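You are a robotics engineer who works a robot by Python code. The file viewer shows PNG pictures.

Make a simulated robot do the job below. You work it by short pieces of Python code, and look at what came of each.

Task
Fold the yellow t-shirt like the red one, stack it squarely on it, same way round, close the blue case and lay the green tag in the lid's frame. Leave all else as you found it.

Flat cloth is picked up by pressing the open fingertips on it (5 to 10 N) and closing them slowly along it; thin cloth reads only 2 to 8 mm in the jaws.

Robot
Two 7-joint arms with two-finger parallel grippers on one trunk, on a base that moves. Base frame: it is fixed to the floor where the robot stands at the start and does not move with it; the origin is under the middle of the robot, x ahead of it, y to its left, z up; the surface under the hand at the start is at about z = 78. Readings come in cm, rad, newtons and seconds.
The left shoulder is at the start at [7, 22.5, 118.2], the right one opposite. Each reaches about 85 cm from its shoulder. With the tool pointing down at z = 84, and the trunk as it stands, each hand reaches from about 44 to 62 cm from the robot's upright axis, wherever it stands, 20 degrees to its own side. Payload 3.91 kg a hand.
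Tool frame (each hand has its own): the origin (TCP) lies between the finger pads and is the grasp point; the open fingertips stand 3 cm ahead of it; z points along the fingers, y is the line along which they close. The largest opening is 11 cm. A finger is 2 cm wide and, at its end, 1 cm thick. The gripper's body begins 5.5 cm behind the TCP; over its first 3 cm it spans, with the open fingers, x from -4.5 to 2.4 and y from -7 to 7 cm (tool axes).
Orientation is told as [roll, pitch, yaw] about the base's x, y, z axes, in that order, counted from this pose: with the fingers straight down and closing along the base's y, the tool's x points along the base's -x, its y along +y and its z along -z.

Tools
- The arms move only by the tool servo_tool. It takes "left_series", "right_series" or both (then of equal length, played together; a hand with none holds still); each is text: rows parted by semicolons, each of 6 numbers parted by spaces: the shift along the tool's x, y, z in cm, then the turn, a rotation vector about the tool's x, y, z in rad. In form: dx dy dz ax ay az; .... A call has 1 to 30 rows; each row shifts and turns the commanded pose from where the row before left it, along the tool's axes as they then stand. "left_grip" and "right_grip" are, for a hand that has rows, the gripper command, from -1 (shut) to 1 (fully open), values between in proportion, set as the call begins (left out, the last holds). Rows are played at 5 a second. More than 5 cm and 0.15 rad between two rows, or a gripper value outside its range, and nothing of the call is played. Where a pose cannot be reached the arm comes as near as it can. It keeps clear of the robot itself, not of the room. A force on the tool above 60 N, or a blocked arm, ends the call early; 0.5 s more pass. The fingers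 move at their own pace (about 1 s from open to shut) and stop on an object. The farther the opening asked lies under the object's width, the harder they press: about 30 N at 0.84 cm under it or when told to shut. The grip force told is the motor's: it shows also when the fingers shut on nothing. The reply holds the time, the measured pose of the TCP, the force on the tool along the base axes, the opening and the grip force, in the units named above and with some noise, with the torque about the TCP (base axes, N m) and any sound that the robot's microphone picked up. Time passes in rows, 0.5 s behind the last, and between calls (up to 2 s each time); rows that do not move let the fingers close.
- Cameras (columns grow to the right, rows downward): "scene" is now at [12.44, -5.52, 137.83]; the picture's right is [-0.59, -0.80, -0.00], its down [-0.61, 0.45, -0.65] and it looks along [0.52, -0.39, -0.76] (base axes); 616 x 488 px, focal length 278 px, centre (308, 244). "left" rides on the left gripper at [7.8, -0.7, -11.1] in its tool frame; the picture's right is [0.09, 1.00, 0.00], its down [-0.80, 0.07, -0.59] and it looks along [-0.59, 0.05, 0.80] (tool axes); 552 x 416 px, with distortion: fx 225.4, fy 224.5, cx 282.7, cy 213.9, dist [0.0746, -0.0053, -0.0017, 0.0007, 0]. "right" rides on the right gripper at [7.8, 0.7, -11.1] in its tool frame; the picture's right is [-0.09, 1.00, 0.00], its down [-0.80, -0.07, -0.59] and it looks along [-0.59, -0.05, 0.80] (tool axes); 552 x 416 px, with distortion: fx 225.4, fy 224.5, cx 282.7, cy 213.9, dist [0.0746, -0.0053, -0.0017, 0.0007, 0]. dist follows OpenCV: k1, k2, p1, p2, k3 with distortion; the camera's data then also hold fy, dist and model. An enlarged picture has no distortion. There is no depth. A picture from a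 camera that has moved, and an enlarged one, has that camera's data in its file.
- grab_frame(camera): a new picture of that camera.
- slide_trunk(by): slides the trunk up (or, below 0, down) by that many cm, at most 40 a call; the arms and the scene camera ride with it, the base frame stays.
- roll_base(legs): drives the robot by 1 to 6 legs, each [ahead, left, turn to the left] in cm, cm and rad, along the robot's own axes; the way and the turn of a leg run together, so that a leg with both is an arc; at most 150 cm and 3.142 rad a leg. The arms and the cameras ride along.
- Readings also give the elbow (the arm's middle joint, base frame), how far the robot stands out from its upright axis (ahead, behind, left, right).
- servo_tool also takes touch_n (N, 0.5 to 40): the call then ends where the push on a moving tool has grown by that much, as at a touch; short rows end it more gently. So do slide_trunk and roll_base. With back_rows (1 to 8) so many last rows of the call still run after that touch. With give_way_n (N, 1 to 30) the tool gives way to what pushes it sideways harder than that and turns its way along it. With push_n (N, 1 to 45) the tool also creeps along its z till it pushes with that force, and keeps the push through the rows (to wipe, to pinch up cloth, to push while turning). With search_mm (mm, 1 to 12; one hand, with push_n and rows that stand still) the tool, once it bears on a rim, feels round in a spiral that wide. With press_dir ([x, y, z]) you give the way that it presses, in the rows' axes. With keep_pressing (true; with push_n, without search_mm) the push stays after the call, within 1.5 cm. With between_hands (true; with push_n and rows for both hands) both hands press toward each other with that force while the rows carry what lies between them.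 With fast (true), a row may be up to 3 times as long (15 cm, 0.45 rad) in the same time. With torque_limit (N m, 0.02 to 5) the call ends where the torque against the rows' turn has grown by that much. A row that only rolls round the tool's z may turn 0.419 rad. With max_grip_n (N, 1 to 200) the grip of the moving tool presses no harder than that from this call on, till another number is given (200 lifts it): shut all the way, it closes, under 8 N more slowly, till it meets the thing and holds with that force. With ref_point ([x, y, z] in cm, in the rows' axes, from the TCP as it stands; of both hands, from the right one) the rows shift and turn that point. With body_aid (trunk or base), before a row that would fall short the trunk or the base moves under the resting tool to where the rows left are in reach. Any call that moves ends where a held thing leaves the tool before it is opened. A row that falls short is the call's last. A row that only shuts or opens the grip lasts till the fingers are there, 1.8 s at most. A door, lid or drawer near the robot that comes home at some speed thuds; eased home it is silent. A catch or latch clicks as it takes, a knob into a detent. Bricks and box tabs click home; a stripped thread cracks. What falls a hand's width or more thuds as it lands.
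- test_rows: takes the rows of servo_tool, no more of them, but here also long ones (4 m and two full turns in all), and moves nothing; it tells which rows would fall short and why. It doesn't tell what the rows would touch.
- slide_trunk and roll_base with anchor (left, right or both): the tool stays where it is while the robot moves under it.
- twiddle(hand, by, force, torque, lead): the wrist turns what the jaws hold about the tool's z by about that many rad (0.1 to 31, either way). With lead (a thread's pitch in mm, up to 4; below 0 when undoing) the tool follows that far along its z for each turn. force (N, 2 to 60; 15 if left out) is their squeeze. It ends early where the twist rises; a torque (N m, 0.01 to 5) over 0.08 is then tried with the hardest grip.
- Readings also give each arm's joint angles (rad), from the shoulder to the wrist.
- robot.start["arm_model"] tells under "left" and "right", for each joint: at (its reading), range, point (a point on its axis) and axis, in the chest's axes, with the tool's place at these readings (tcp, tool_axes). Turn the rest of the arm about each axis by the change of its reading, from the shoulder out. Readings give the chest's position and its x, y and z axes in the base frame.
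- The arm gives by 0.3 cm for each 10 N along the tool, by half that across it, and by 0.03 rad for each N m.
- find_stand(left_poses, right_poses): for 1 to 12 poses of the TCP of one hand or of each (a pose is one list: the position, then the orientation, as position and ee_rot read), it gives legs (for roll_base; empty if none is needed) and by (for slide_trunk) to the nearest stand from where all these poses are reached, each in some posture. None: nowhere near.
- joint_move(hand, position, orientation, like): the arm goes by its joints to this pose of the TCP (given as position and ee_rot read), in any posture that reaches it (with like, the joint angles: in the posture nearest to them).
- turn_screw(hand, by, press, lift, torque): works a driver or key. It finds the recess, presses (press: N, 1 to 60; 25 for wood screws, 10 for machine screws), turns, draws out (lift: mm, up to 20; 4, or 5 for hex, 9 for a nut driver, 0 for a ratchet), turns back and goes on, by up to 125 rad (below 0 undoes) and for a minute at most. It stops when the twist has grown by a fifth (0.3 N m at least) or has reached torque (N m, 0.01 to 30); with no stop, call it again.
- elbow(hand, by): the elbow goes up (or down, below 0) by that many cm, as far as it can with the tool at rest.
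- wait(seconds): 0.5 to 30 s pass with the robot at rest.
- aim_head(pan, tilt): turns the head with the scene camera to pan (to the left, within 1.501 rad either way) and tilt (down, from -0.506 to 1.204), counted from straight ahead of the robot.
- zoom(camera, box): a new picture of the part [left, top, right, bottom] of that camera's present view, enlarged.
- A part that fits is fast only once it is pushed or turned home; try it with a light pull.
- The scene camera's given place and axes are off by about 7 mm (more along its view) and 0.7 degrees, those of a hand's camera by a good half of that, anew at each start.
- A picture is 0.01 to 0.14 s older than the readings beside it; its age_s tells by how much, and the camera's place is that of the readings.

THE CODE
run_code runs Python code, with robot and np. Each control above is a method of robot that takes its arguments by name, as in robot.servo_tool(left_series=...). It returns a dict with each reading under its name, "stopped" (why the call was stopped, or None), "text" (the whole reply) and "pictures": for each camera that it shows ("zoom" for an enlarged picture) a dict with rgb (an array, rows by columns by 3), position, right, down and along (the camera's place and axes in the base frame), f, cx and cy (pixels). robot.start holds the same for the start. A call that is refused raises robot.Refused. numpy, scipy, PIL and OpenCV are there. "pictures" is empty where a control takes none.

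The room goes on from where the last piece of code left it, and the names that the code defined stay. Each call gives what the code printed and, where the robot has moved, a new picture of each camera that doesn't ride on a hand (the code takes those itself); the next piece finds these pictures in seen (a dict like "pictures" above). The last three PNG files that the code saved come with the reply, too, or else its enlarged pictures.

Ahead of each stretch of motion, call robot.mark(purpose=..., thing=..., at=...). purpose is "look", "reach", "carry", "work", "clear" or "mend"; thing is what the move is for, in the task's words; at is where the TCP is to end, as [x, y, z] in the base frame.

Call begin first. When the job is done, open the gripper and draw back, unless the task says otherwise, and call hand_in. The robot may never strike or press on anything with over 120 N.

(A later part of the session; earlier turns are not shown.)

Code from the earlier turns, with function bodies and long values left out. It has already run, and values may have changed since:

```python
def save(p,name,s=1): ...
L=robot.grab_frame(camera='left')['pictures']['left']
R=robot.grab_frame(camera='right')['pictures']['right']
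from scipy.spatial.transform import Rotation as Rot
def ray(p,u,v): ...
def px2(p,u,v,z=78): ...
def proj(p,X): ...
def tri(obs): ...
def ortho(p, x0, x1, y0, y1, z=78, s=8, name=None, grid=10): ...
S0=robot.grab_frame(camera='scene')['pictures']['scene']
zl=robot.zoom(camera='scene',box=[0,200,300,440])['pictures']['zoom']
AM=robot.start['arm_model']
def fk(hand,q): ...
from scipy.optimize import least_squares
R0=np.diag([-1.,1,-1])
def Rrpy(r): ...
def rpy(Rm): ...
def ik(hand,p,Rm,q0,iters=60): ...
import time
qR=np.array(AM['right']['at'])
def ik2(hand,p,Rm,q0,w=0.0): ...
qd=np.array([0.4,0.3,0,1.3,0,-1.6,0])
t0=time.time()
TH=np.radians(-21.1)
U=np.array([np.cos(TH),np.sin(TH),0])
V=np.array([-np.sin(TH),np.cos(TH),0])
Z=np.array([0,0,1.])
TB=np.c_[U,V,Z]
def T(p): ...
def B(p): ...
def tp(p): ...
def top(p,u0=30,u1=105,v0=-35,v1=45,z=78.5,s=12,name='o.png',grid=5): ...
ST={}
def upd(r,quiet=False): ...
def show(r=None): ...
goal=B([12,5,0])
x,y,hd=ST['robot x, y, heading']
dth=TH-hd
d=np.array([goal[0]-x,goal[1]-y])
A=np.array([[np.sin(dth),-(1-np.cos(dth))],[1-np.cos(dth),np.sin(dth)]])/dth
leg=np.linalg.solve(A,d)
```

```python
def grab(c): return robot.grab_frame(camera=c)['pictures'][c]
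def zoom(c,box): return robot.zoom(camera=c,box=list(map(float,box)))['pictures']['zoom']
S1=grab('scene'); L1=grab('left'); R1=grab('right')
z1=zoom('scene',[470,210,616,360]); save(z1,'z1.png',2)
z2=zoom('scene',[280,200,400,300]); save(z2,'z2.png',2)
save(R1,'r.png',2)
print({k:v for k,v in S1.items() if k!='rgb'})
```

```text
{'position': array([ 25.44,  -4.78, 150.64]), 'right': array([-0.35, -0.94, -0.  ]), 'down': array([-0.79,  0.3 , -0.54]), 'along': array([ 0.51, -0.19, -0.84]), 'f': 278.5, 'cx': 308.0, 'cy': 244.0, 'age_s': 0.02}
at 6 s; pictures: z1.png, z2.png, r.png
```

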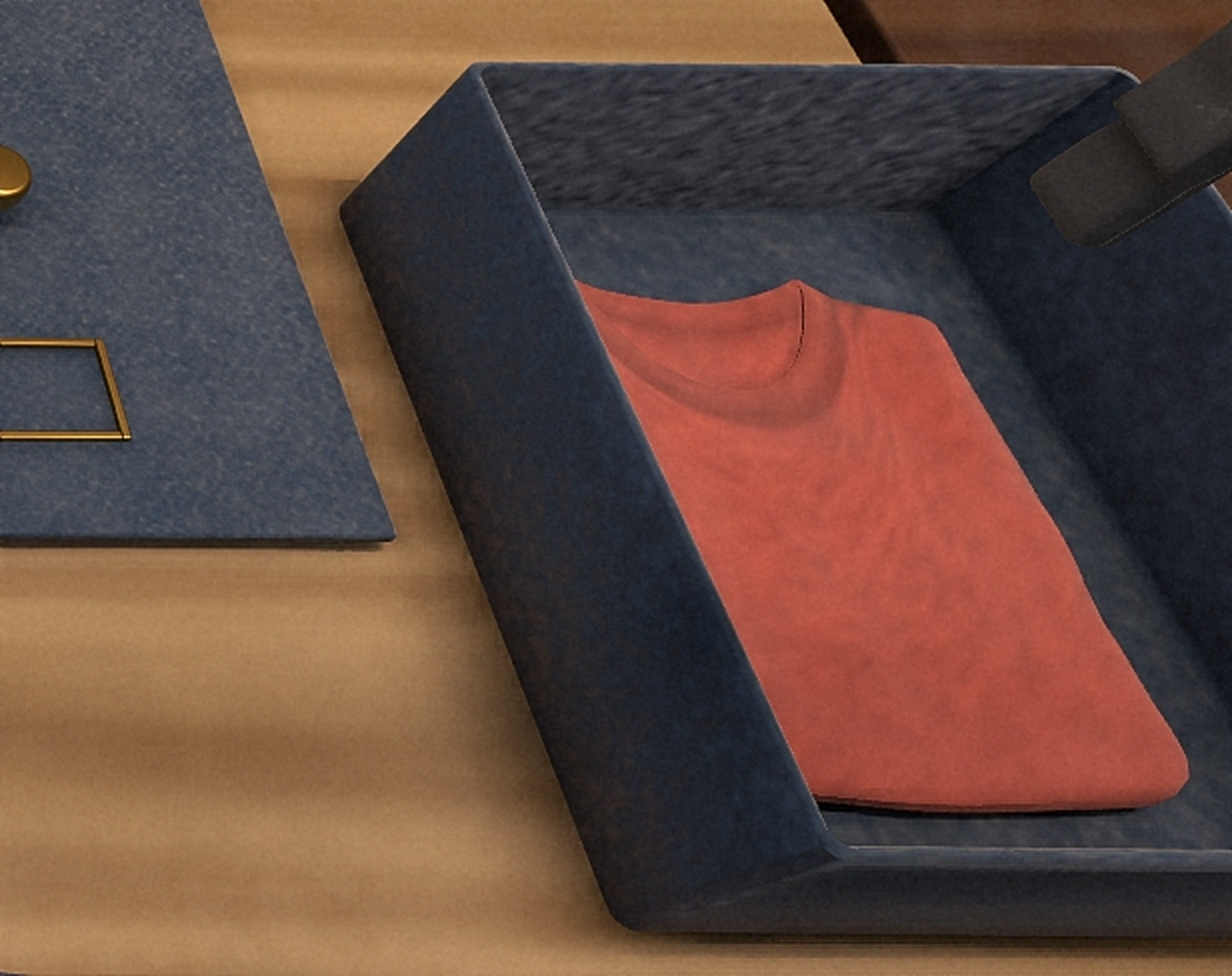

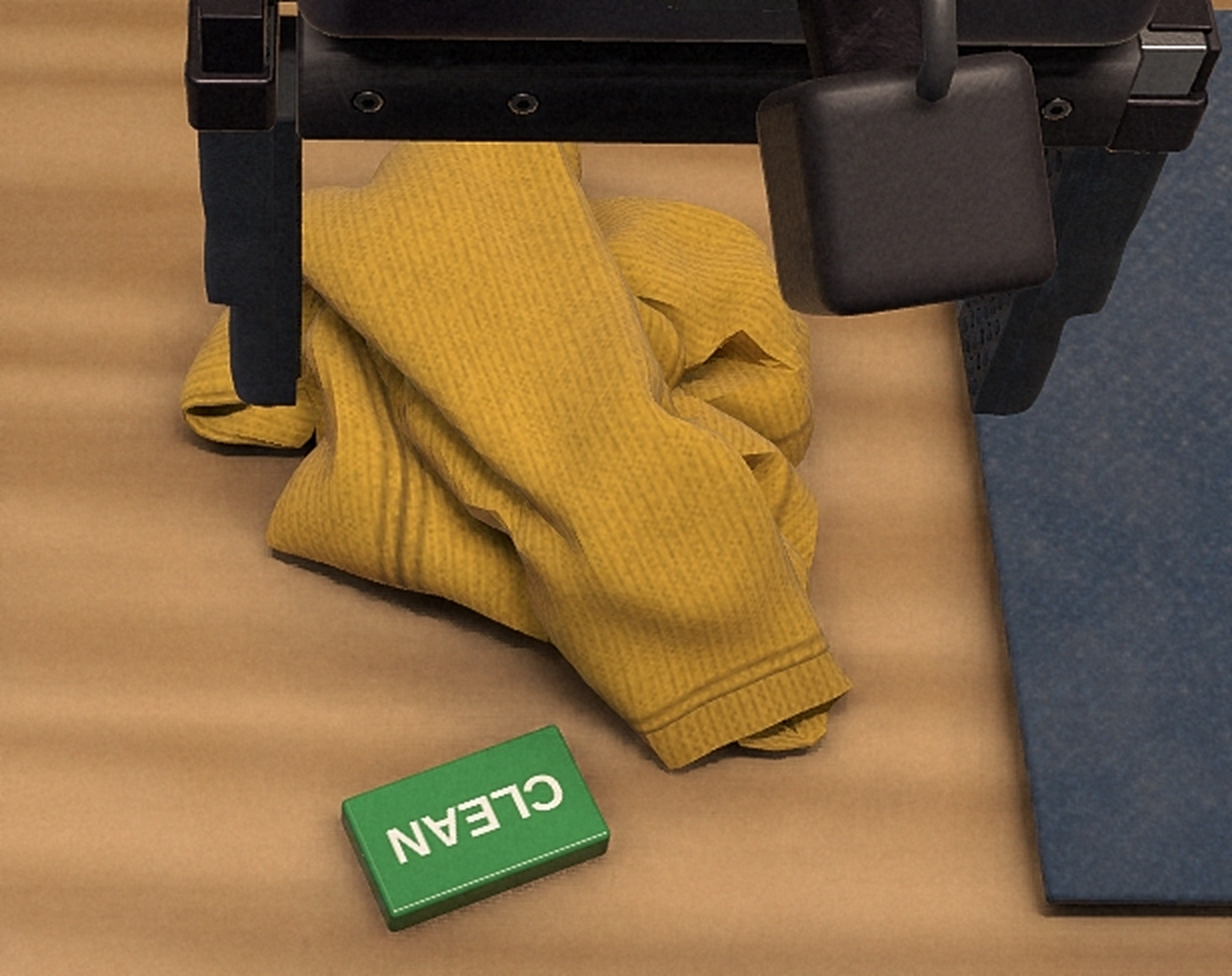

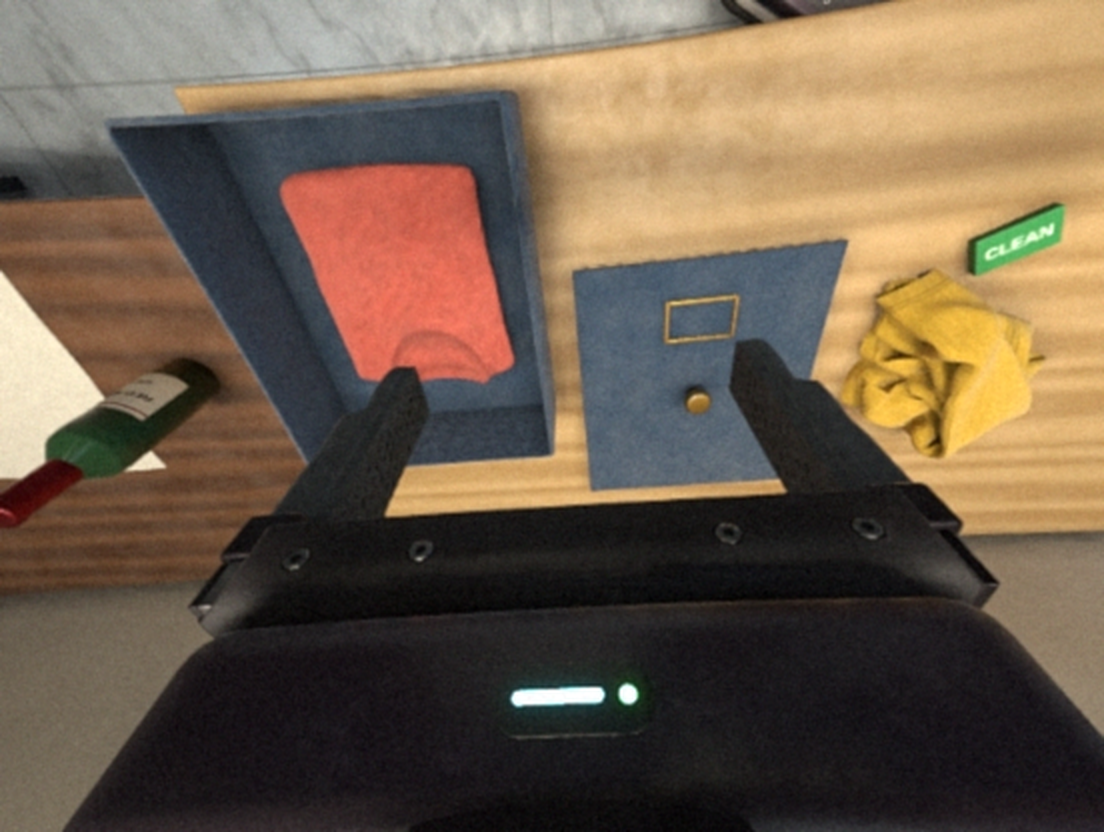

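```python
zr1=zoom('right',[40,20,300,250]); save(zr1,'z1.png',2)
zr2=zoom('right',[400,90,552,240]); save(zr2,'z2.png',2)
save(L1,'l.png',2)
ortho(tp(zr1),36,80,-82,-42,80,20,'o.png',5);
```

```text
at 6 s; pictures: z2.png, l.png, o.png
```

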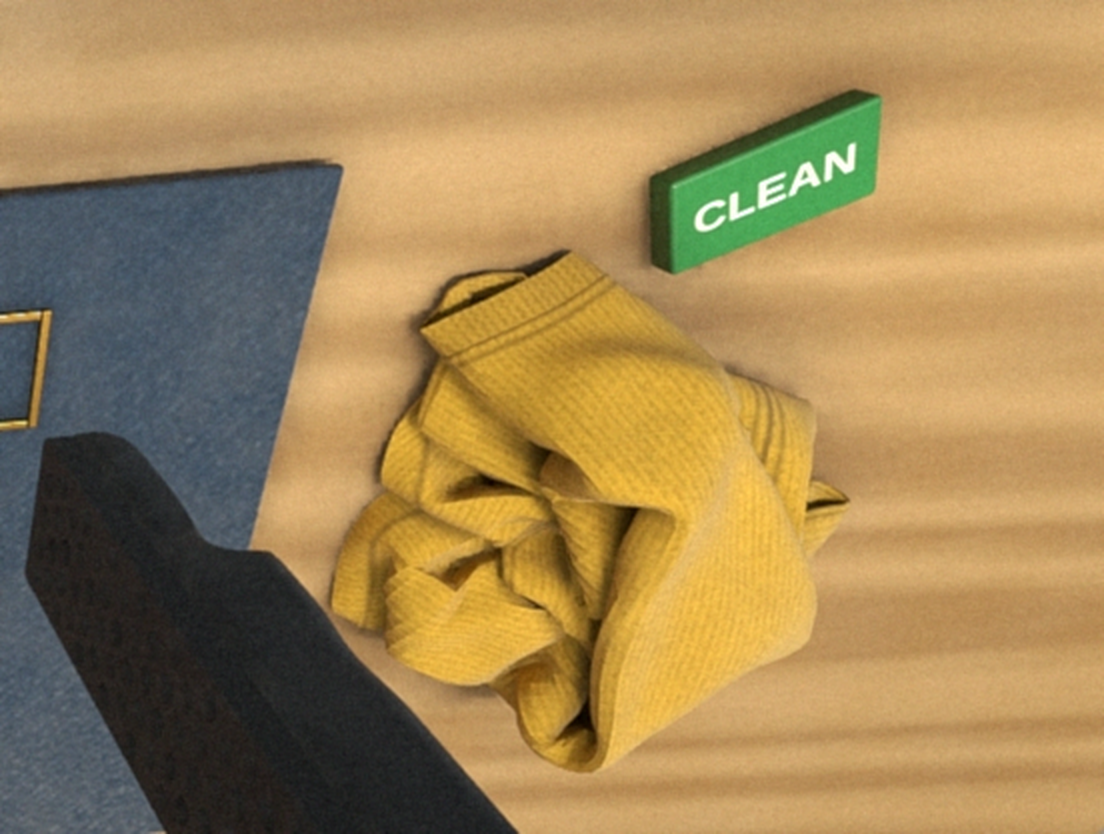

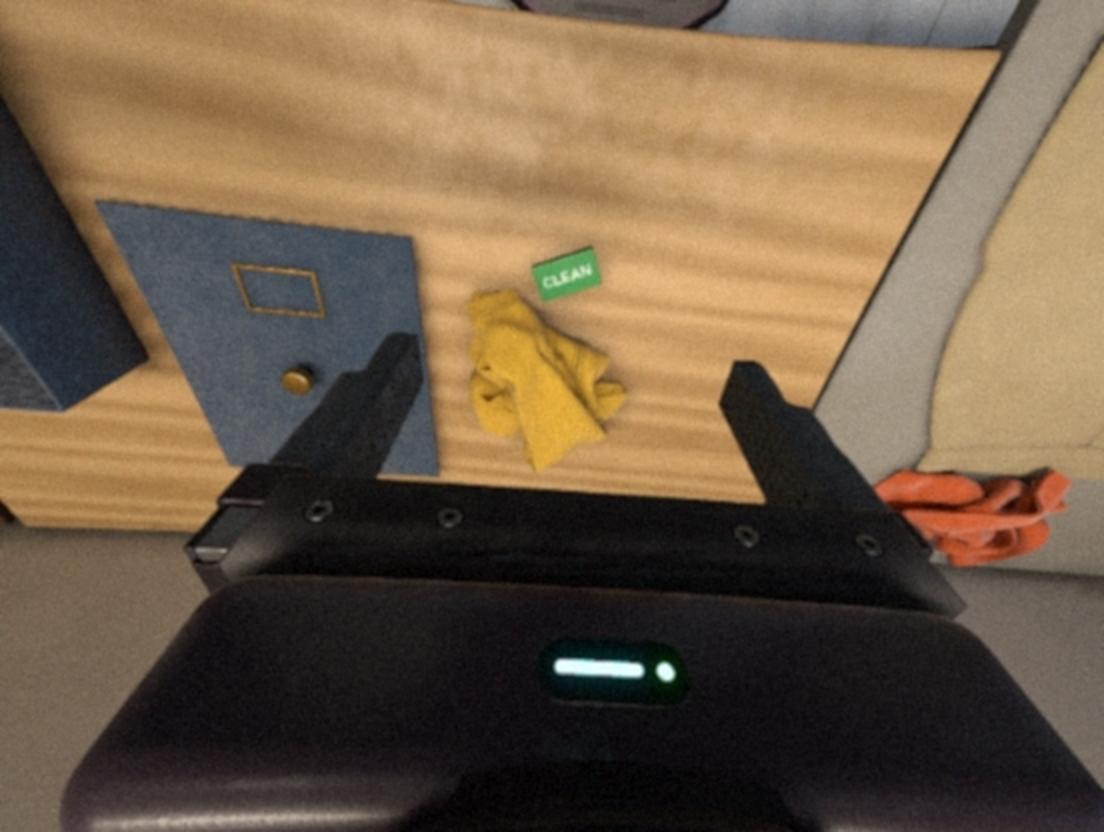

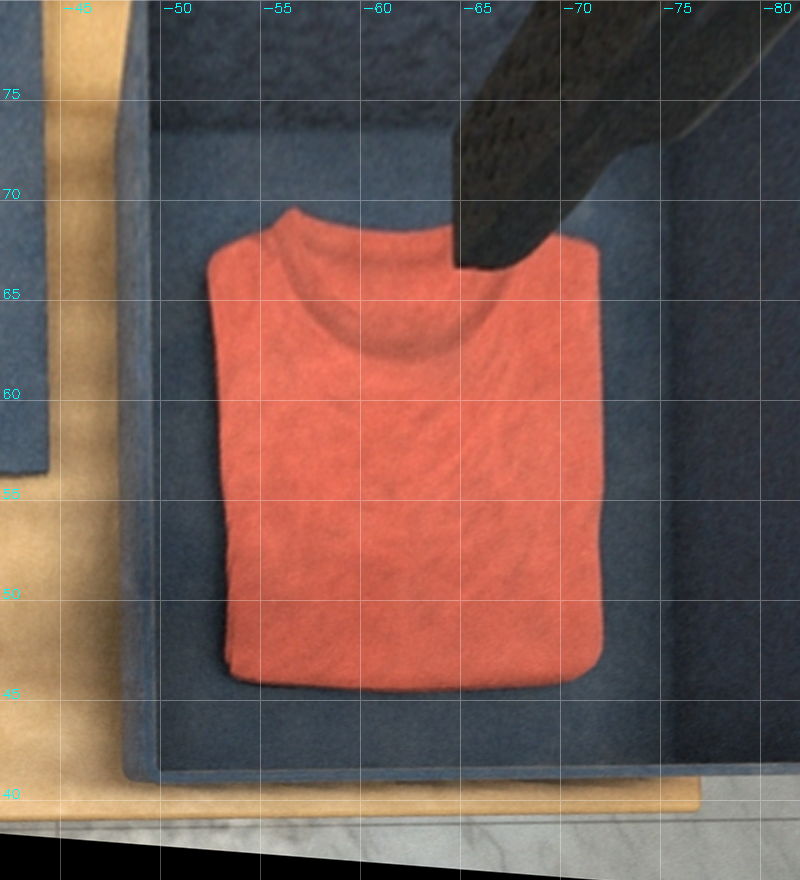

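```python
zl1=zoom('left',[215,110,335,250]); save(zl1,'z1.png',2)
def triT(obs,s=2):
    X,e=tri([(p,u/s,v/s) for p,u,v in obs]); return T(X),e
for nm,a,b in [('far right',(556,726),(673,273)),('near right',(609,833),(672,184)),('near left',(390,916),(881,96)),('far left',(342,802),(875,194))]:
    print(nm,triT([(z2,*a),(zr2,*b)]), T(px2(z2,a[0]/2,a[1]/2,79.2)),T(px2(zr2,b[0]/2,b[1]/2,79.2)))
print('hem R',triT([(z2,851,688),(zr2,420,329)]),'hem L',triT([(z2,672,770),(zr2,570,251)]))
print('left tip',triT([(z2,183,410),(zr2,850,500)]))
print('lid c',triT([(z2,1046,902),(zr2,342,167)]))
print(ST['text'])
```

```text
far right (array([60.9 , -2.05, 79.9 ]), [0.27, 0.27]) [60.95 -2.13 79.2 ] [61.48 -1.34 79.2 ]
near right (array([57.53, -3.42, 79.8 ]), [0.2, 0.2]) [57.58 -3.5  79.2 ] [57.94 -2.85 79.2 ]
near left (array([54.94,  2.79, 79.84]), [0.18, 0.18]) [55.01  2.75 79.2 ] [55.31  3.47 79.2 ]
far left (array([58.37,  4.13, 80.04]), [0.26, 0.26]) [58.48  4.1  79.2 ] [58.94  5.08 79.2 ]
hem R (array([ 62.62, -10.83,  79.3 ]), [0.35, 0.35]) hem L (array([60.15, -5.48, 78.68]), [0.3, 0.3])
left tip (array([71.26,  9.05, 80.7 ]), [0.33, 0.33])
lid c (array([ 55.98, -15.66,  79.16]), [0.34, 0.34])
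clock: 5.7
left_position: [46.13, -17.97, 117.67]
left_ee_rot: [0.002, 0.002, -0.358]
left_wrist_force: [0.3, -1.1, 0.4]
left_wrist_torque: [-0.16, 0.0, -0.04]
left_grip_width: 11.0
left_gripper_force: 0.1
left_joint angles: [2.669, -0.077, -2.224, 1.92, -0.48, 0.805, -2.625]
left_elbow: [40.0, 10.0, 158.1]
right_position: [29.21, -59.2, 118.91]
right_ee_rot: [0.004, 0.003, -0.358]
right_wrist_force: [-0.4, 0.1, 0.1]
right_wrist_torque: [-0.12, 0.12, 0.0]
right_grip_width: 11.0
right_gripper_force: 0.0
right_joint angles: [0.136, 2.248, -0.272, 1.878, -1.248, 0.606, 1.838]
right_elbow: [3.0, -45.4, 150.6]
trunk travel left (down, up): [-81.7, 12.3]
robot x, y, heading: [13.31, 0.11, -0.357]
stands out: [42.0, 26.0, 28.0, 57.0]
chest position: [13.44, -0.25, 132.13]
chest axes: [[0.937, -0.3492, -0.003], [0.3492, 0.937, 0.0024], [0.002, -0.0033, 1.0]]
head pan, tilt: [-0.002, 0.998]
at 6 s; pictures: z1.png
```

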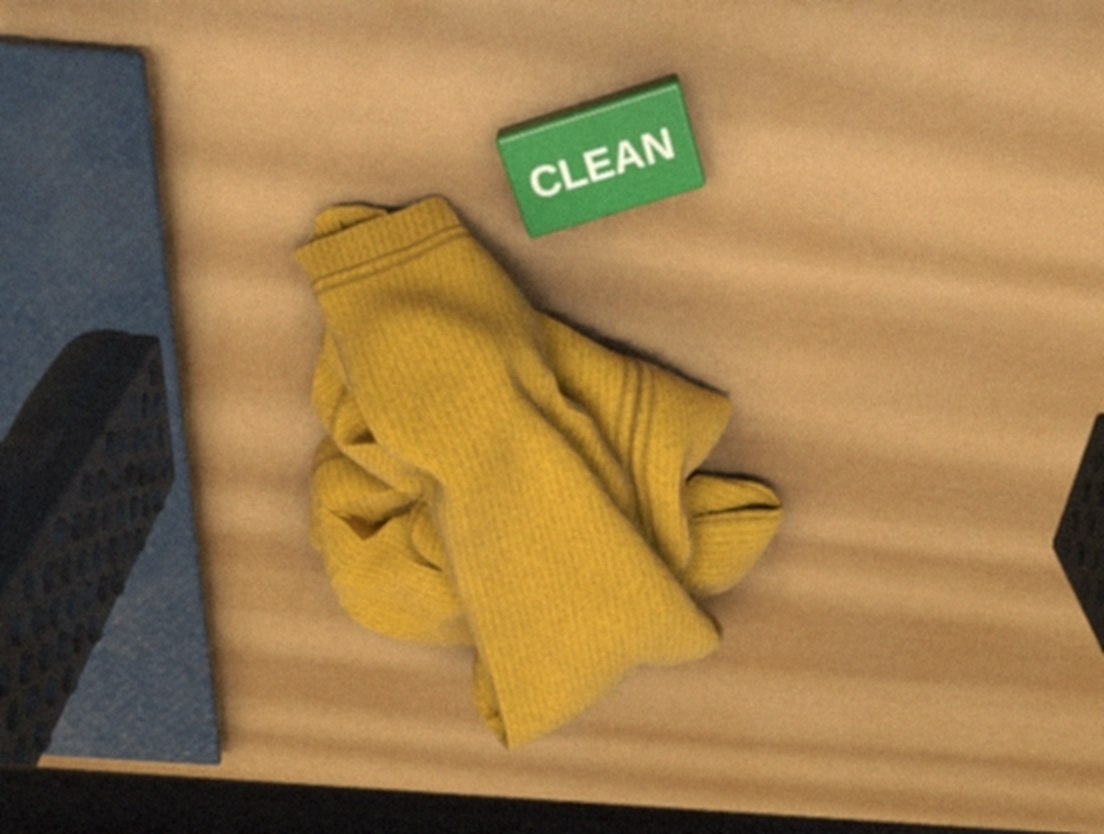

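```python
def RT(yaw=0,pitch=0,roll=0,spin=0):
    # table-frame tool orientation; pitch<0 leans the fingers forward, spin about the tool's own axis (same sense as yaw)
    return Rot.from_euler('xyz',np.radians([roll,pitch,yaw])).as_matrix()@Rot.from_euler('z',np.radians(spin)).as_matrix()@R0
def cur(h): return T(ST[h+'_position']), TB.T@Rrpy(ST[h+'_ee_rot'])
def chest():
    C=np.array(ST['chest axes']).T   # columns = axes in base
    return T(ST['chest position']), TB.T@C
def ikT(h,p,Rm,q0=None,w=0.0,dch=(0,0,0)):
    c,C=chest(); c=c+np.array(dch)
    if q0 is None: q0=np.array(ST[h+'_joint angles'])
    return ik2(h,C.T@(np.array(p,float)-c),C.T@Rm,np.array(q0,float),w)
def mark(purpose,thing,at): robot.mark(purpose=purpose,thing=thing,at=[round(float(a),1) for a in B(at)])
def jmove(h,p,Rm,like=None):
    kw={} if like is None else dict(like=[float(a) for a in like])
    return upd(robot.joint_move(hand=h,position=[float(a) for a in B(p)],orientation=[float(a) for a in rpy(TB@Rm)],**kw))
qd=np.array([0.2,0.3,0,1.4,0,-1.5,0])
pl,Rl=np.array([50,27,100.]),RT(-55,-45)
ql,e=ikT('left',pl,Rl,qd,0.05); print(ql,e)
pr,Rr=np.array([57.9,0.35,89.]),RT(-67.6)
qr,e=ikT('right',pr,Rr,qd,0.05); print(qr,e)
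print(chest())
```

```text
[-0.13 -0.37  0.24  2.27  1.09 -1.98 -2.3 ] 1.8497406176352051
[ 0.22  0.01 -0.62  1.57  0.64 -1.79  1.17] 0.00030243279650537077
(array([ 12.63,   4.61, 132.13]), array([[ 1.  , -0.01,  0.  ],
       [ 0.01,  1.  , -0.  ],
       [-0.  ,  0.  ,  1.  ]]))
at 6 s; pictures: none, as the robot has not moved
```

```python
def margin(h,q):
    lo,hi=np.array(AM[h]['range']).T; return float(np.min(np.minimum(q-lo,hi-q)))
for p,a in [([56,27,93],(-30,-45)),([58,24,95],(-40,-50)),([55,25,98],(-40,-70)),([56,25,95],(-30,-55)),([58,10,100],(-45,-80)),([60,22,97],(-35,-55))]:
    q,e=ikT('left',p,RT(*a),np.array([0.2,0.4,0,1.5,0,-1.,0]),0.05); print(p,a,q,round(e,2),round(margin('left',q),2))
```

```text
[56, 27, 93] (-30, -45) [-0.36  0.46  0.13  2.06 -0.85 -0.59  0.6 ] 0.0 0.45
[58, 24, 95] (-40, -50) [-0.24  0.54  0.05  2.01 -0.91 -0.45  0.61] 0.0 0.51
[55, 25, 98] (-40, -70) [-0.53  0.52  0.18  2.07 -0.68 -0.01  0.43] 0.0 0.44
[56, 25, 95] (-30, -55) [-0.46  0.46  0.1   2.12 -0.66 -0.44  0.5 ] 0.0 0.4
[58, 10, 100] (-45, -80) [-0.29  0.4  -0.26  2.   -0.45 -0.08  0.28] 0.0 0.51
[60, 22, 97] (-35, -55) [-0.24  0.45  0.02  2.04 -0.79 -0.5   0.57] 0.0 0.48
at 6 s; pictures: none, as the robot has not moved
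```

```python
pl,Rl=np.array([55,25,99.]),RT(-40,-65)
ql,e=ikT('left',pl,Rl,np.array([0.2,0.4,0,1.5,0,-1.,0]),0.05); print(ql,e)
mark('reach','yellow t-shirt',pl)
jmove('left',pl,Rl,ql)
qr,e=ikT('right',pr,Rr,np.array([0.3,0.3,-0.3,1.4,0,-1.5,1.2]),0.05); print(qr,e)
mark('reach','green tag',pr)
jmove('right',pr,Rr,qr)
R2=grab('right'); save(R2,'r.png',2)
L2=grab('left'); save(L2,'l.png',2)
```

```text
[-0.51  0.54  0.21  2.13 -0.75 -0.13  0.52] 0.0005986296921819945
l T [54.99 24.95 99.  ] rpyT [ -0.3 -65.  -39.5] F [-0.4, -4.3, -0.7] w 11.0 gf 0.0 q [-0.52  0.55  0.21  2.14 -0.74 -0.13  0.52]
r T [ 48.52 -44.67 118.94] rpyT [0.2 0.1 0.6] F [-0.6, 0.6, 0.5] w 11.0 gf 0.1 q [ 0.13  2.25 -0.27  1.87 -1.25  0.61  1.83]
clock: 13.2 | robot x, y, heading: [13.31, 0.1, -0.357] | chest position: [13.39, -0.0, 132.14] | stopped: None
[ 0.16 -0.04 -0.47  1.61  0.19 -1.77  1.48] 6.428151924504108e-05
l T [55.   25.17 98.97] rpyT [ -0.5 -65.1 -39.3] F [-0.8, -4.9, -0.9] w 11.0 gf 0.0 q [-0.52  0.55  0.21  2.14 -0.74 -0.13  0.52]
r T [57.87  0.37 89.  ] rpyT [ -0.    0.1 -67.8] F [-0.7, 0.6, 1.6] w 11.0 gf 0.1 q [ 0.15 -0.03 -0.49  1.62  0.23 -1.77  1.46]
clock: 18.9 | robot x, y, heading: [13.31, 0.1, -0.357] | chest position: [13.54, 0.22, 132.15] | stopped: None
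at 19 s; pictures: scene, r.png, l.png
```

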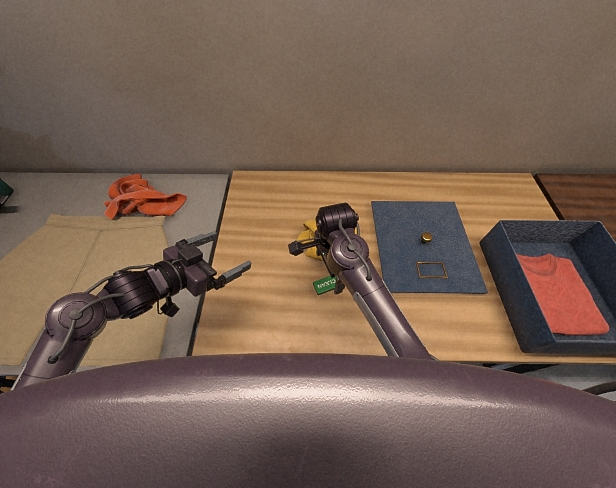

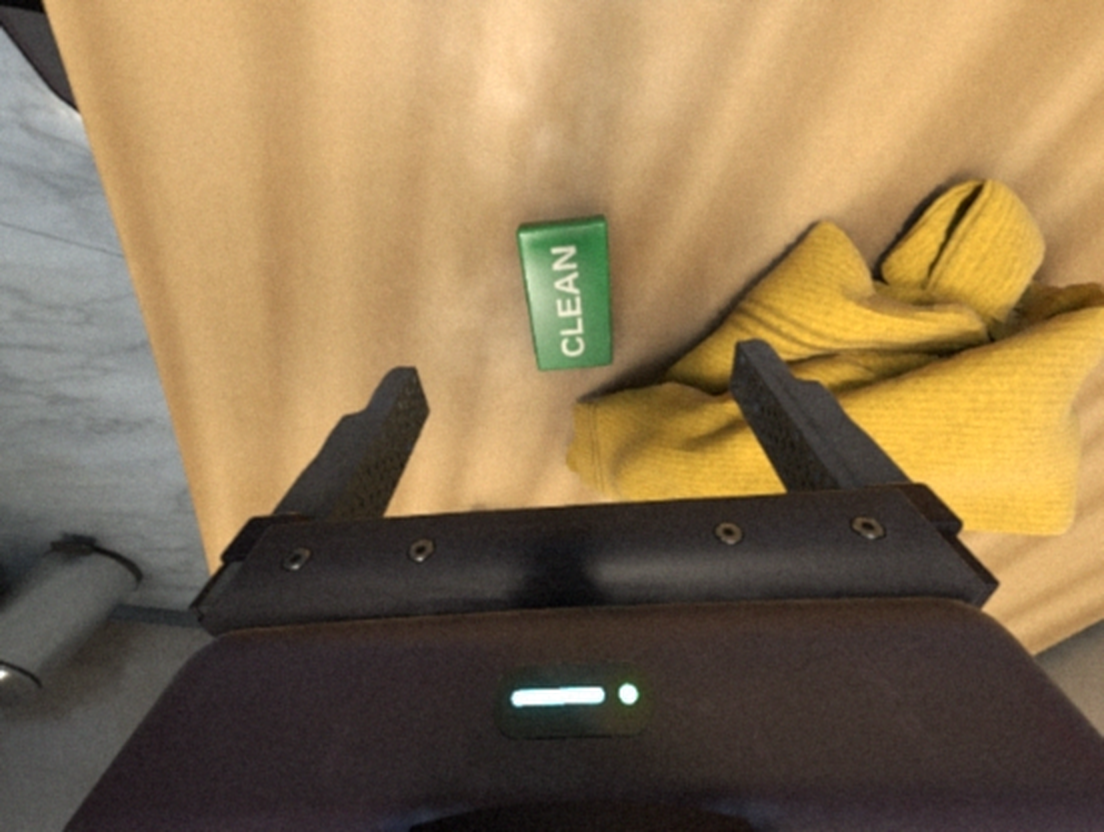

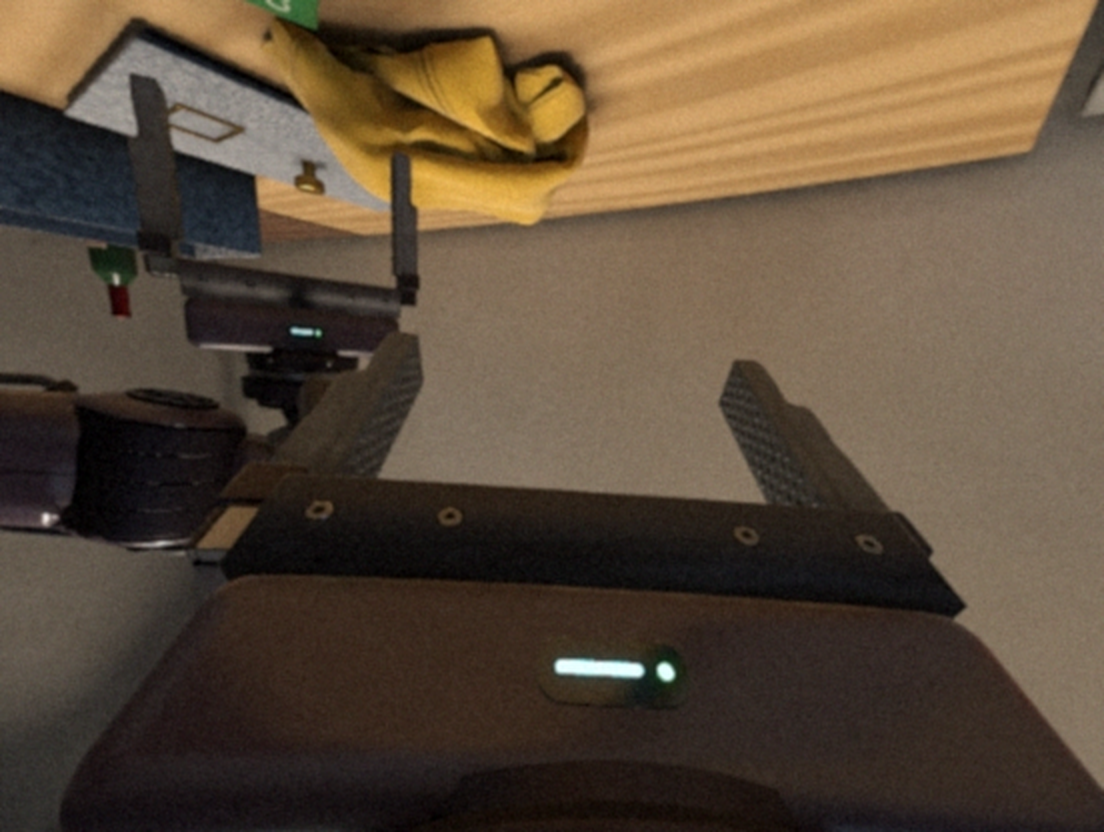

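```python
zt=zoom('right',[230,90,350,200]); save(zt,'z1.png',2)
zh=zoom('right',[270,70,552,280]); save(zh,'z2.png',2)
from scipy.spatial.transform import Slerp
from scipy.interpolate import PchipInterpolator
def rows_from(h,poses,start=None):
    p,Rm=start or cur(h); out=[]
    for p2,R2_ in poses:
        d=Rm.T@(np.asarray(p2,float)-p); a=Rot.from_matrix(Rm.T@R2_).as_rotvec()
        out.append(' '.join('%.4f'%x for x in np.r_[d,a])); p,Rm=np.asarray(p2,float),R2_
    return '; '.join(out)
def plan(wps,step=4.0,rstep=0.13,ease=True,starts=None):
    # wps: {hand:[(p,R),...]} equal counts -> evenly timed smooth poses
    hs=list(wps); n=len(wps[hs[0]])
    P={h:np.array([(starts or {}).get(h,cur(h))[0]]+[np.asarray(w[0],float) for w in wps[h]]) for h in hs}
    Q={h:Rot.from_matrix([(starts or {}).get(h,cur(h))[1]]+[w[1] for w in wps[h]]) for h in hs}
    seg=np.array([max(max(np.linalg.norm(P[h][i+1]-P[h][i])/step,(Q[h][i].inv()*Q[h][i+1]).magnitude()/rstep) for h in hs) for i in range(n)])+1e-6
    t=np.r_[0,np.cumsum(seg)]; N=max(1,int(np.ceil(t[-1]))+(1 if ease and t[-1]>2 else 0))
    while True:
        w=np.ones(N)
        if ease and N>3: w[0]=w[-1]=0.5
        ts=np.minimum(np.cumsum(w)/w.sum()*t[-1],t[-1]); out={}; ok=True
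        for h in hs:
            pp=PchipInterpolator(t,P[h])(ts); rr=Slerp(t,Q[h])(ts)
            if np.linalg.norm(np.diff(np.r_[P[h][:1],pp],axis=0),axis=1).max()>min(4.9,step*1.35): ok=False
            ra=Rot.concatenate([Q[h][0],rr])
            if (ra[:-1].inv()*ra[1:]).magnitude().max()>0.148: ok=False
            out[h]=list(zip(pp,rr.as_matrix()))
        if ok: return out
        N+=1
def G(w): return float(np.clip(w/5.5-1,-1,1))
def play(poses,grip=None,test=False,quiet=False,**kw):
    n=len(next(iter(poses.values()))); r=None; k=int(np.ceil(n/30)); m=int(np.ceil(n/k)); starts={h:cur(h) for h in poses}
    for i in range(0,n,m):
        a={h+'_series':rows_from(h,poses[h][i:i+m],starts[h]) for h in poses}
        if test:
            r=robot.test_rows(**a); print(n,'rows:',r['text']); return r
        for h,w in (grip or {}).items(): a[h+'_grip']=G(w)
        r=upd(robot.servo_tool(**a,**kw),True)
        starts={h:poses[h][min(i+m,n)-1] for h in poses}
        if r['stopped']: break
    if not quiet: show(r)
    return r
def go(left=None,right=None,grip=None,step=4.0,rstep=0.13,test=False,ease=True,**kw):
    w={}
    if left is not None: w['left']=left
    if right is not None: w['right']=right
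    return play(plan(w,step,rstep,ease),grip,test,**kw)
def hold(grip,n=1,**kw):
    a={}
    for h,w in grip.items():
        a[h+'_series']='; '.join(['0 0 0 0 0 0']*n)
        if w is not None: a[h+'_grip']=G(w)
    return upd(robot.servo_tool(**a,**kw))
for a,b,c in [((538,371),(533,237),(673,273)),((613,364),(498,131),(672,184)),((607,216),(680,79),(881,96)),((519,226),(706,184),(875,194))]:
    print(T(px2(R2,a[0]/2,a[1]/2,79.2)),T(px2(zl1,b[0]/2,b[1]/2,79.2)),T(px2(zr2,c[0]/2,c[1]/2,79.2)))
```

```text
[57.69 -3.72 79.2 ] [60.6  -1.42 79.2 ] [61.48 -1.34 79.2 ]
[61.32 -2.17 79.2 ] [56.8  -2.95 79.2 ] [57.94 -2.85 79.2 ]
[58.55  4.32 79.2 ] [54.38  3.33 79.2 ] [55.31  3.47 79.2 ]
[55.09  2.84 79.2 ] [57.97  4.78 79.2 ] [58.94  5.08 79.2 ]
at 19 s; pictures: z1.png, z2.png
```

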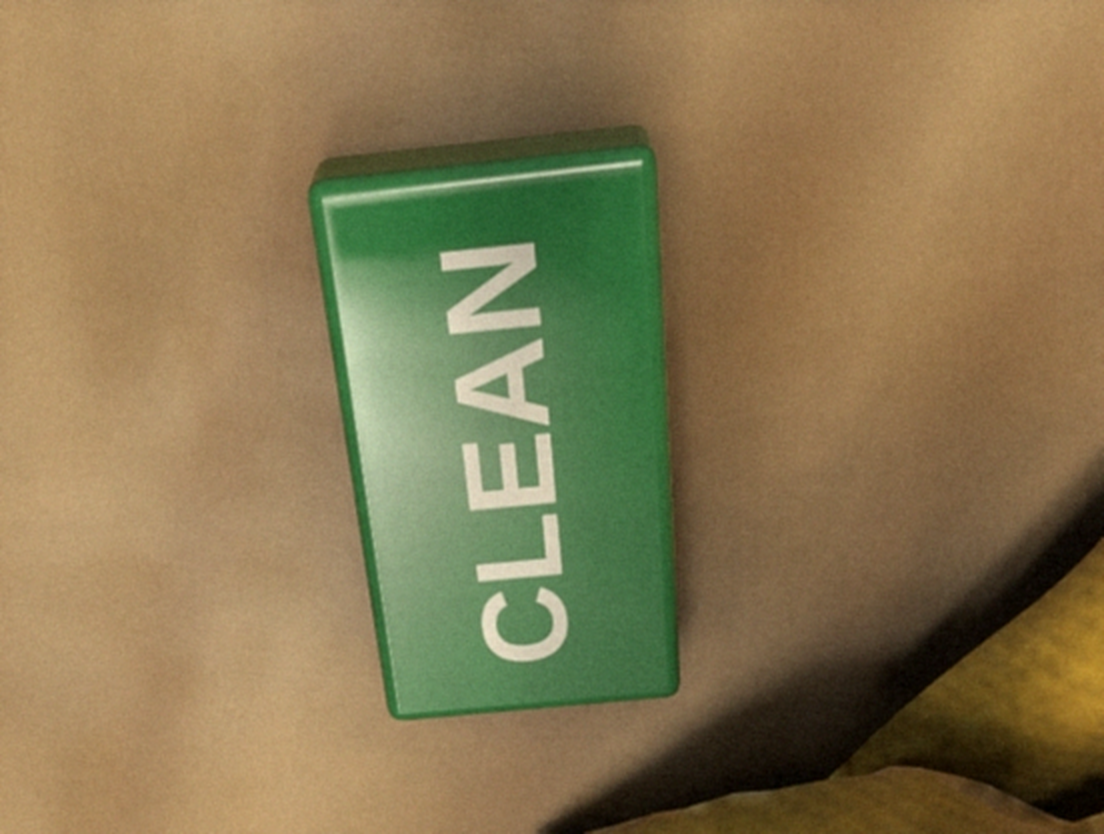

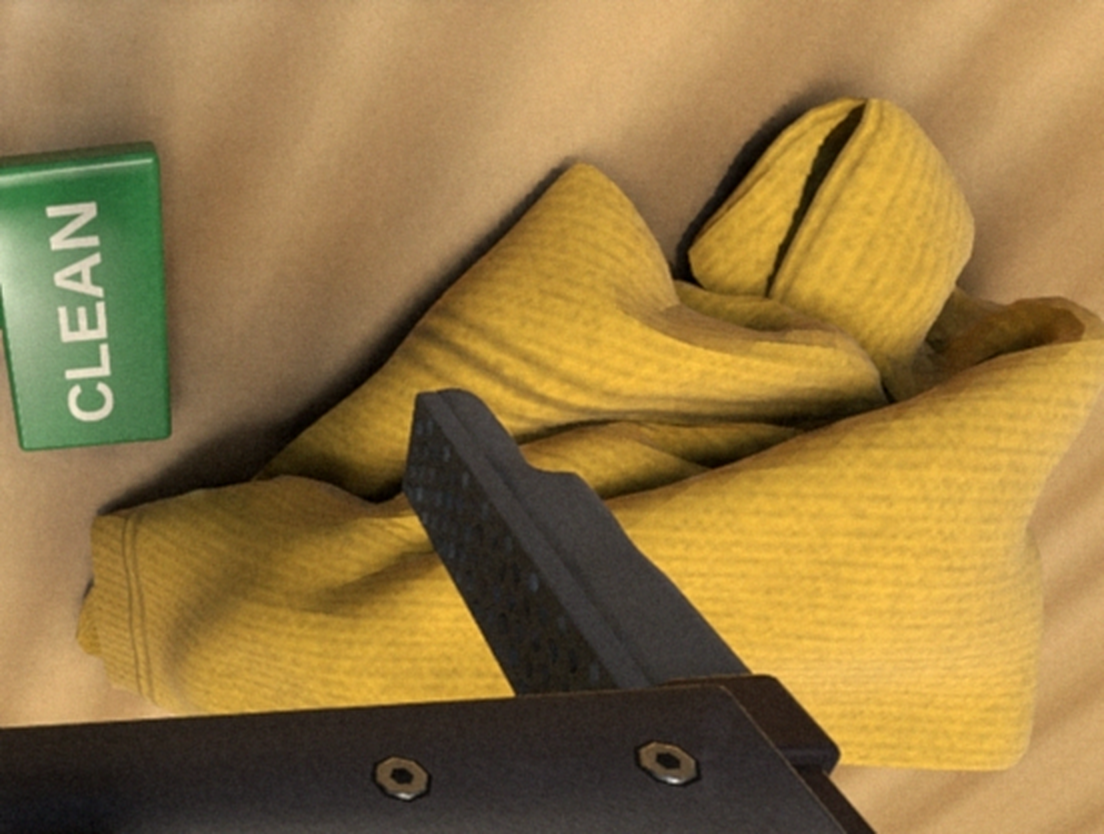

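```python
cs=[]
for a,b,c in [((391,718),(672,184),(498,131)),((679,693),(673,273),(533,237)),((655,146),(875,194),(706,184)),((311,183),(881,96),(680,79))]:
    X,e=triT([(zt,*a),(zr2,*b)]); X2,e2=triT([(zt,*a),(zl1,*c)]); print(X,e,X2,e2); cs.append(X)
cs=np.array(cs); print(cs.mean(0),np.linalg.norm(cs-np.roll(cs,1,0),axis=1))
```

```text
[57.68 -3.35 79.82] [0.06, 0.06] [57.15 -3.12 79.73] [0.53, 0.53]
[61.17 -1.88 79.83] [0.05, 0.05] [60.6  -1.49 80.29] [0.4, 0.4]
[58.57  4.31 80.  ] [0.08, 0.08] [58.17  4.51 79.73] [0.42, 0.42]
[55.08  2.84 79.89] [0.03, 0.03] [54.69  3.03 79.38] [0.46, 0.46]
[58.13  0.48 79.89] [6.71 3.8  6.71 3.79]
at 19 s; pictures: none, as the robot has not moved
```

```python
o,d=ray(tp(zr2),651/2,178/2); tt=((cs[0]-o)[:2]@d[:2])/(d[:2]@d[:2]); zb=(o+d*tt)[2]; print('tag bottom',zb)
zg=max(zb,78.2)+0.35+3
pg=np.array([58.1,0.48,zg]); Rg=RT(-67.1)
mark('reach','green tag',pg)
go(right=[(pg,Rg)],grip={'right':6.2},step=2.0)
hold({'right':0},1,max_grip_n=15)
```

```text
tag bottom 78.77465448177142
l T [55.01 25.17 98.96] rpyT [ -0.5 -65.1 -39.3] F [-0.8, -4.9, -0.8] w 11.0 gf 0.1 q [-0.52  0.55  0.21  2.14 -0.74 -0.13  0.52]
r T [58.16  0.48 82.17] rpyT [  0.   -0.2 -66.9] F [-0.5, 0.5, 0.0] w 6.16 gf 0.1 q [ 0.14 -0.06 -0.46  1.43  0.22 -1.58  1.43]
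clock: 20.4 | right joints allow a turn about the tool's z of: [1.571, -6.283] | robot x, y, heading: [13.31, 0.1, -0.357] | chest position: [13.55, 0.23, 132.15] | stopped: None
l T [54.99 25.16 98.96] rpyT [ -0.5 -65.1 -39.3] F [-0.8, -4.9, -0.8] w 11.0 gf 0.1 q [-0.52  0.55  0.21  2.14 -0.74 -0.13  0.52]
r T [58.12  0.46 82.17] rpyT [ -0.2   0.  -66.9] F [-0.1, -0.4, 2.4] w 3.93 gf 14.1 q [ 0.14 -0.07 -0.46  1.43  0.22 -1.58  1.42]
clock: 21.8 | right joints allow a turn about the tool's z of: [1.571, -6.283] | robot x, y, heading: [13.31, 0.1, -0.357] | chest position: [13.53, 0.24, 132.15] | stopped: None
at 22 s; pictures: scene
```

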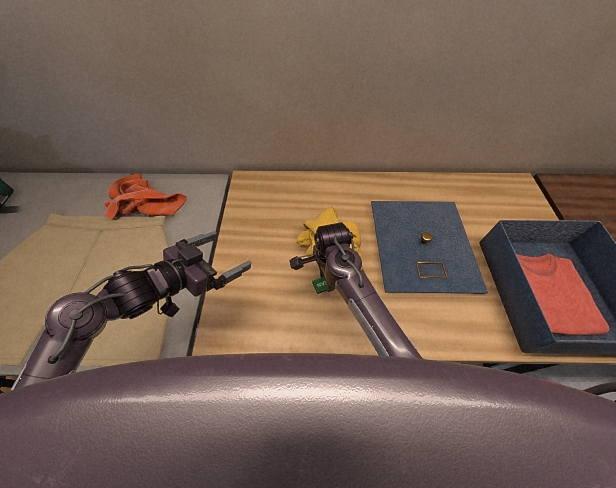

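```python
pk=np.array([47.5,-35,82.15])
mark('carry','green tag',pk)
go(right=[([57,0,85.5],RT(-63)),([50,-16,86.5],RT(-33)),([47.5,-34,85],RT(-2)),(pk,RT(0))],step=4.2)
R3=grab('right'); save(R3,'r.png',2)
```

```text
l T [54.99 25.12 98.97] rpyT [ -0.5 -65.1 -39.4] F [-0.4, -4.2, -0.3] w 11.0 gf 0.1 q [-0.52  0.55  0.21  2.14 -0.74 -0.13  0.52]
r T [ 48.63 -23.66  86.24] rpyT [ -0.1  -0.3 -21.3] F [-0.3, 0.9, -0.3] w 3.93 gf 13.4 q [-0.25 -0.12  0.31  1.97 -0.3  -1.7   0.35]
clock: 24.7 | right hand out of reach, approached as far as the arm can: row 8 (row 8: the arm would meet the robot's body; short by 1.0 cm and 0.017 rad) | right joints allow a turn about the tool's z of: [3.665, 0.0] | robot x, y, heading: [13.31, 0.1, -0.357] | chest position: [13.43, 0.17, 132.14] | stopped: None
at 25 s; pictures: scene, r.png
```

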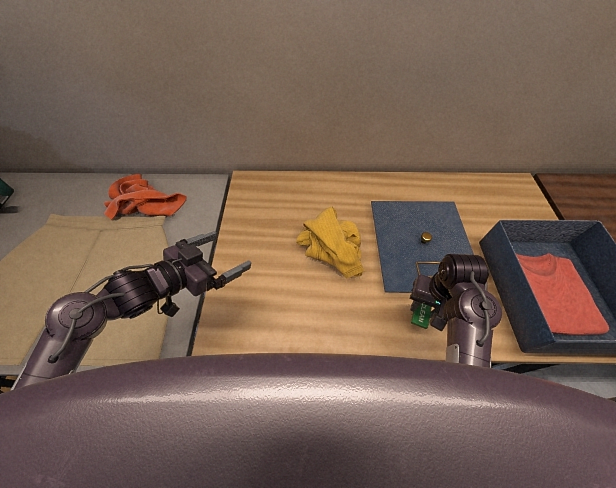

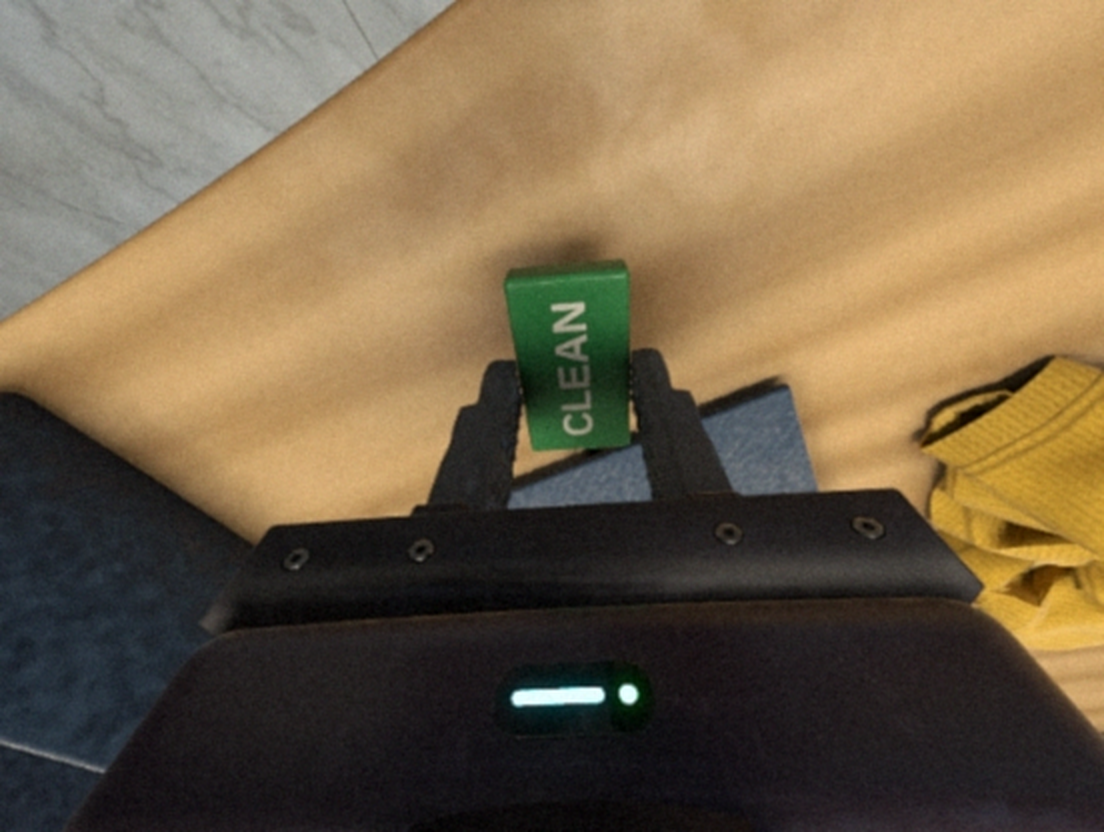

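```python
print(ST['right_elbow'],T(ST['right_elbow']))
go(right=[([48.3,-32,85],RT(-4)),(pk,RT(0))],test=True)
go(right=[([50.5,-31,85],RT(-8)),([50.5,-34,82.15],RT(-5))],test=True)
zh2=zoom('right',[400,130,552,330]); save(zh2,'z2.png',2)
```

```text
[7.7, -18.6, 102.8] [ 13.88 -14.58 102.8 ]
5 rows: right hand would fall short: row 1, 2, 3 (row 1: the arm would meet the robot's body; short by 1.6 cm and 0.052 rad; another posture of the arm reaches the last pose; with body_aid the robot looks for a place from which the rows are in reach)
4 rows: right hand would fall short: row 1, 2, 3 (row 1: the arm would meet the robot's body; short by 2.1 cm and 0.052 rad; another posture of the arm reaches the last pose; with body_aid the robot looks for a place from which the rows are in reach)
at 25 s; pictures: scene, z2.png
```

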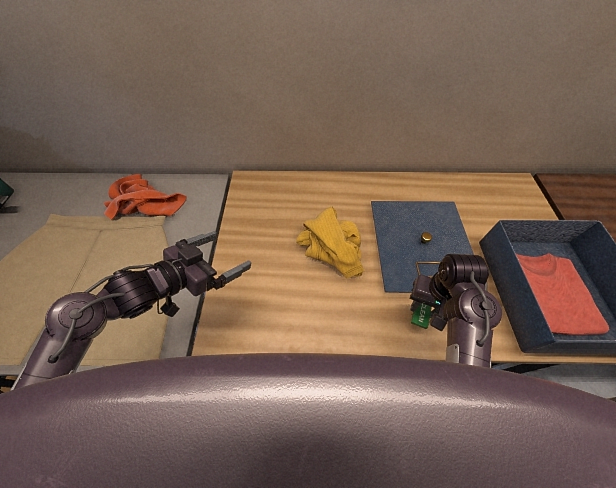

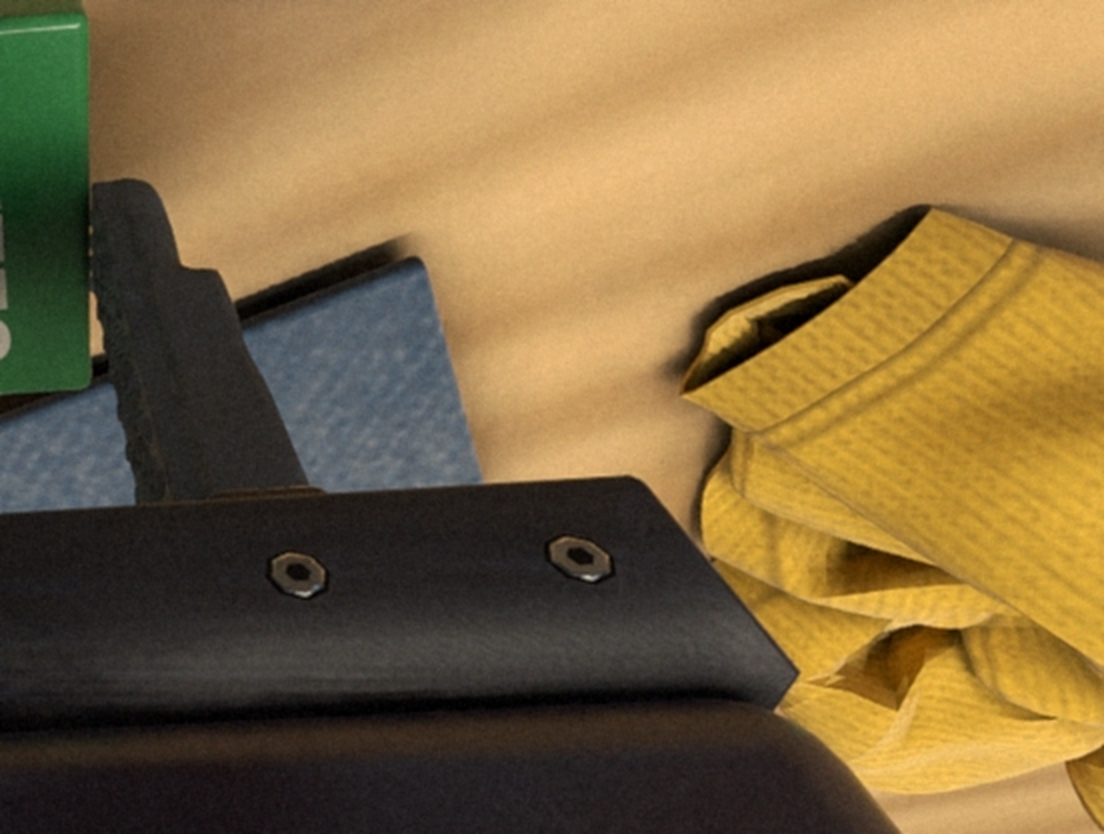

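```python
def fkT(h,q):
    c,C=chest(); p,Rm,pts,axs=fk(h,q); return c+C@p, C@Rm, c+pts@C.T
def ikE(h,p,Rm,j2=0.5,q0=None,dch=(0,0,0)):
    c,C=chest(); c=c+np.array(dch); lo,hi=np.array(AM[h]['range']).T
    q0=np.clip(np.array(ST[h+'_joint angles']) if q0 is None else np.array(q0,float),lo+.04,hi-.04); pc=C.T@(np.array(p,float)-c); Rc=C.T@Rm
    def f(q):
        pp,RR,_,_=fk(h,q); return np.r_[pp-pc,20*Rot.from_matrix(RR@Rc.T).as_rotvec(),0.5*(q[1]-j2)]
    r=least_squares(f,q0,bounds=(lo+.03,hi-.03),max_nfev=60); return r.x,np.linalg.norm(r.fun[:6])
pk=np.array([48.5,-34,82.15])
q0=np.array(ST['right_joint angles']); q1,e=ikE('right',[48.5,-34,87],RT(0),0.45); print(q1,e)
for s in np.linspace(0,1,6):
    p,Rm,pts=fkT('right',q0+(q1-q0)*s); print(p,np.degrees(rpy(Rm)),pts[3])
```

```text
[-0.1   0.34  0.03  1.71  1.44 -1.92 -1.41] 0.002363687715930362
[ 48.4  -23.46  86.4 ] [ -0.2   -0.41 -21.19] [ 13.76 -14.31 102.83]
[ 48.73 -25.99  86.23] [ -1.44   2.22 -16.42] [ 14.71 -16.97 102.53]
[ 48.71 -28.26  86.23] [ -1.33   4.23 -12.02] [ 15.71 -19.63 102.49]
[ 48.54 -30.29  86.38] [-0.42  4.79 -7.88] [ 16.73 -22.28 102.72]
[ 48.42 -32.15  86.64] [ 0.39  3.4  -3.92] [ 17.77 -24.88 103.22]
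[ 48.5 -34.   87. ] [-0.    0.01 -0.  ] [ 18.78 -27.41 103.98]
at 25 s; pictures: none, as the robot has not moved
```

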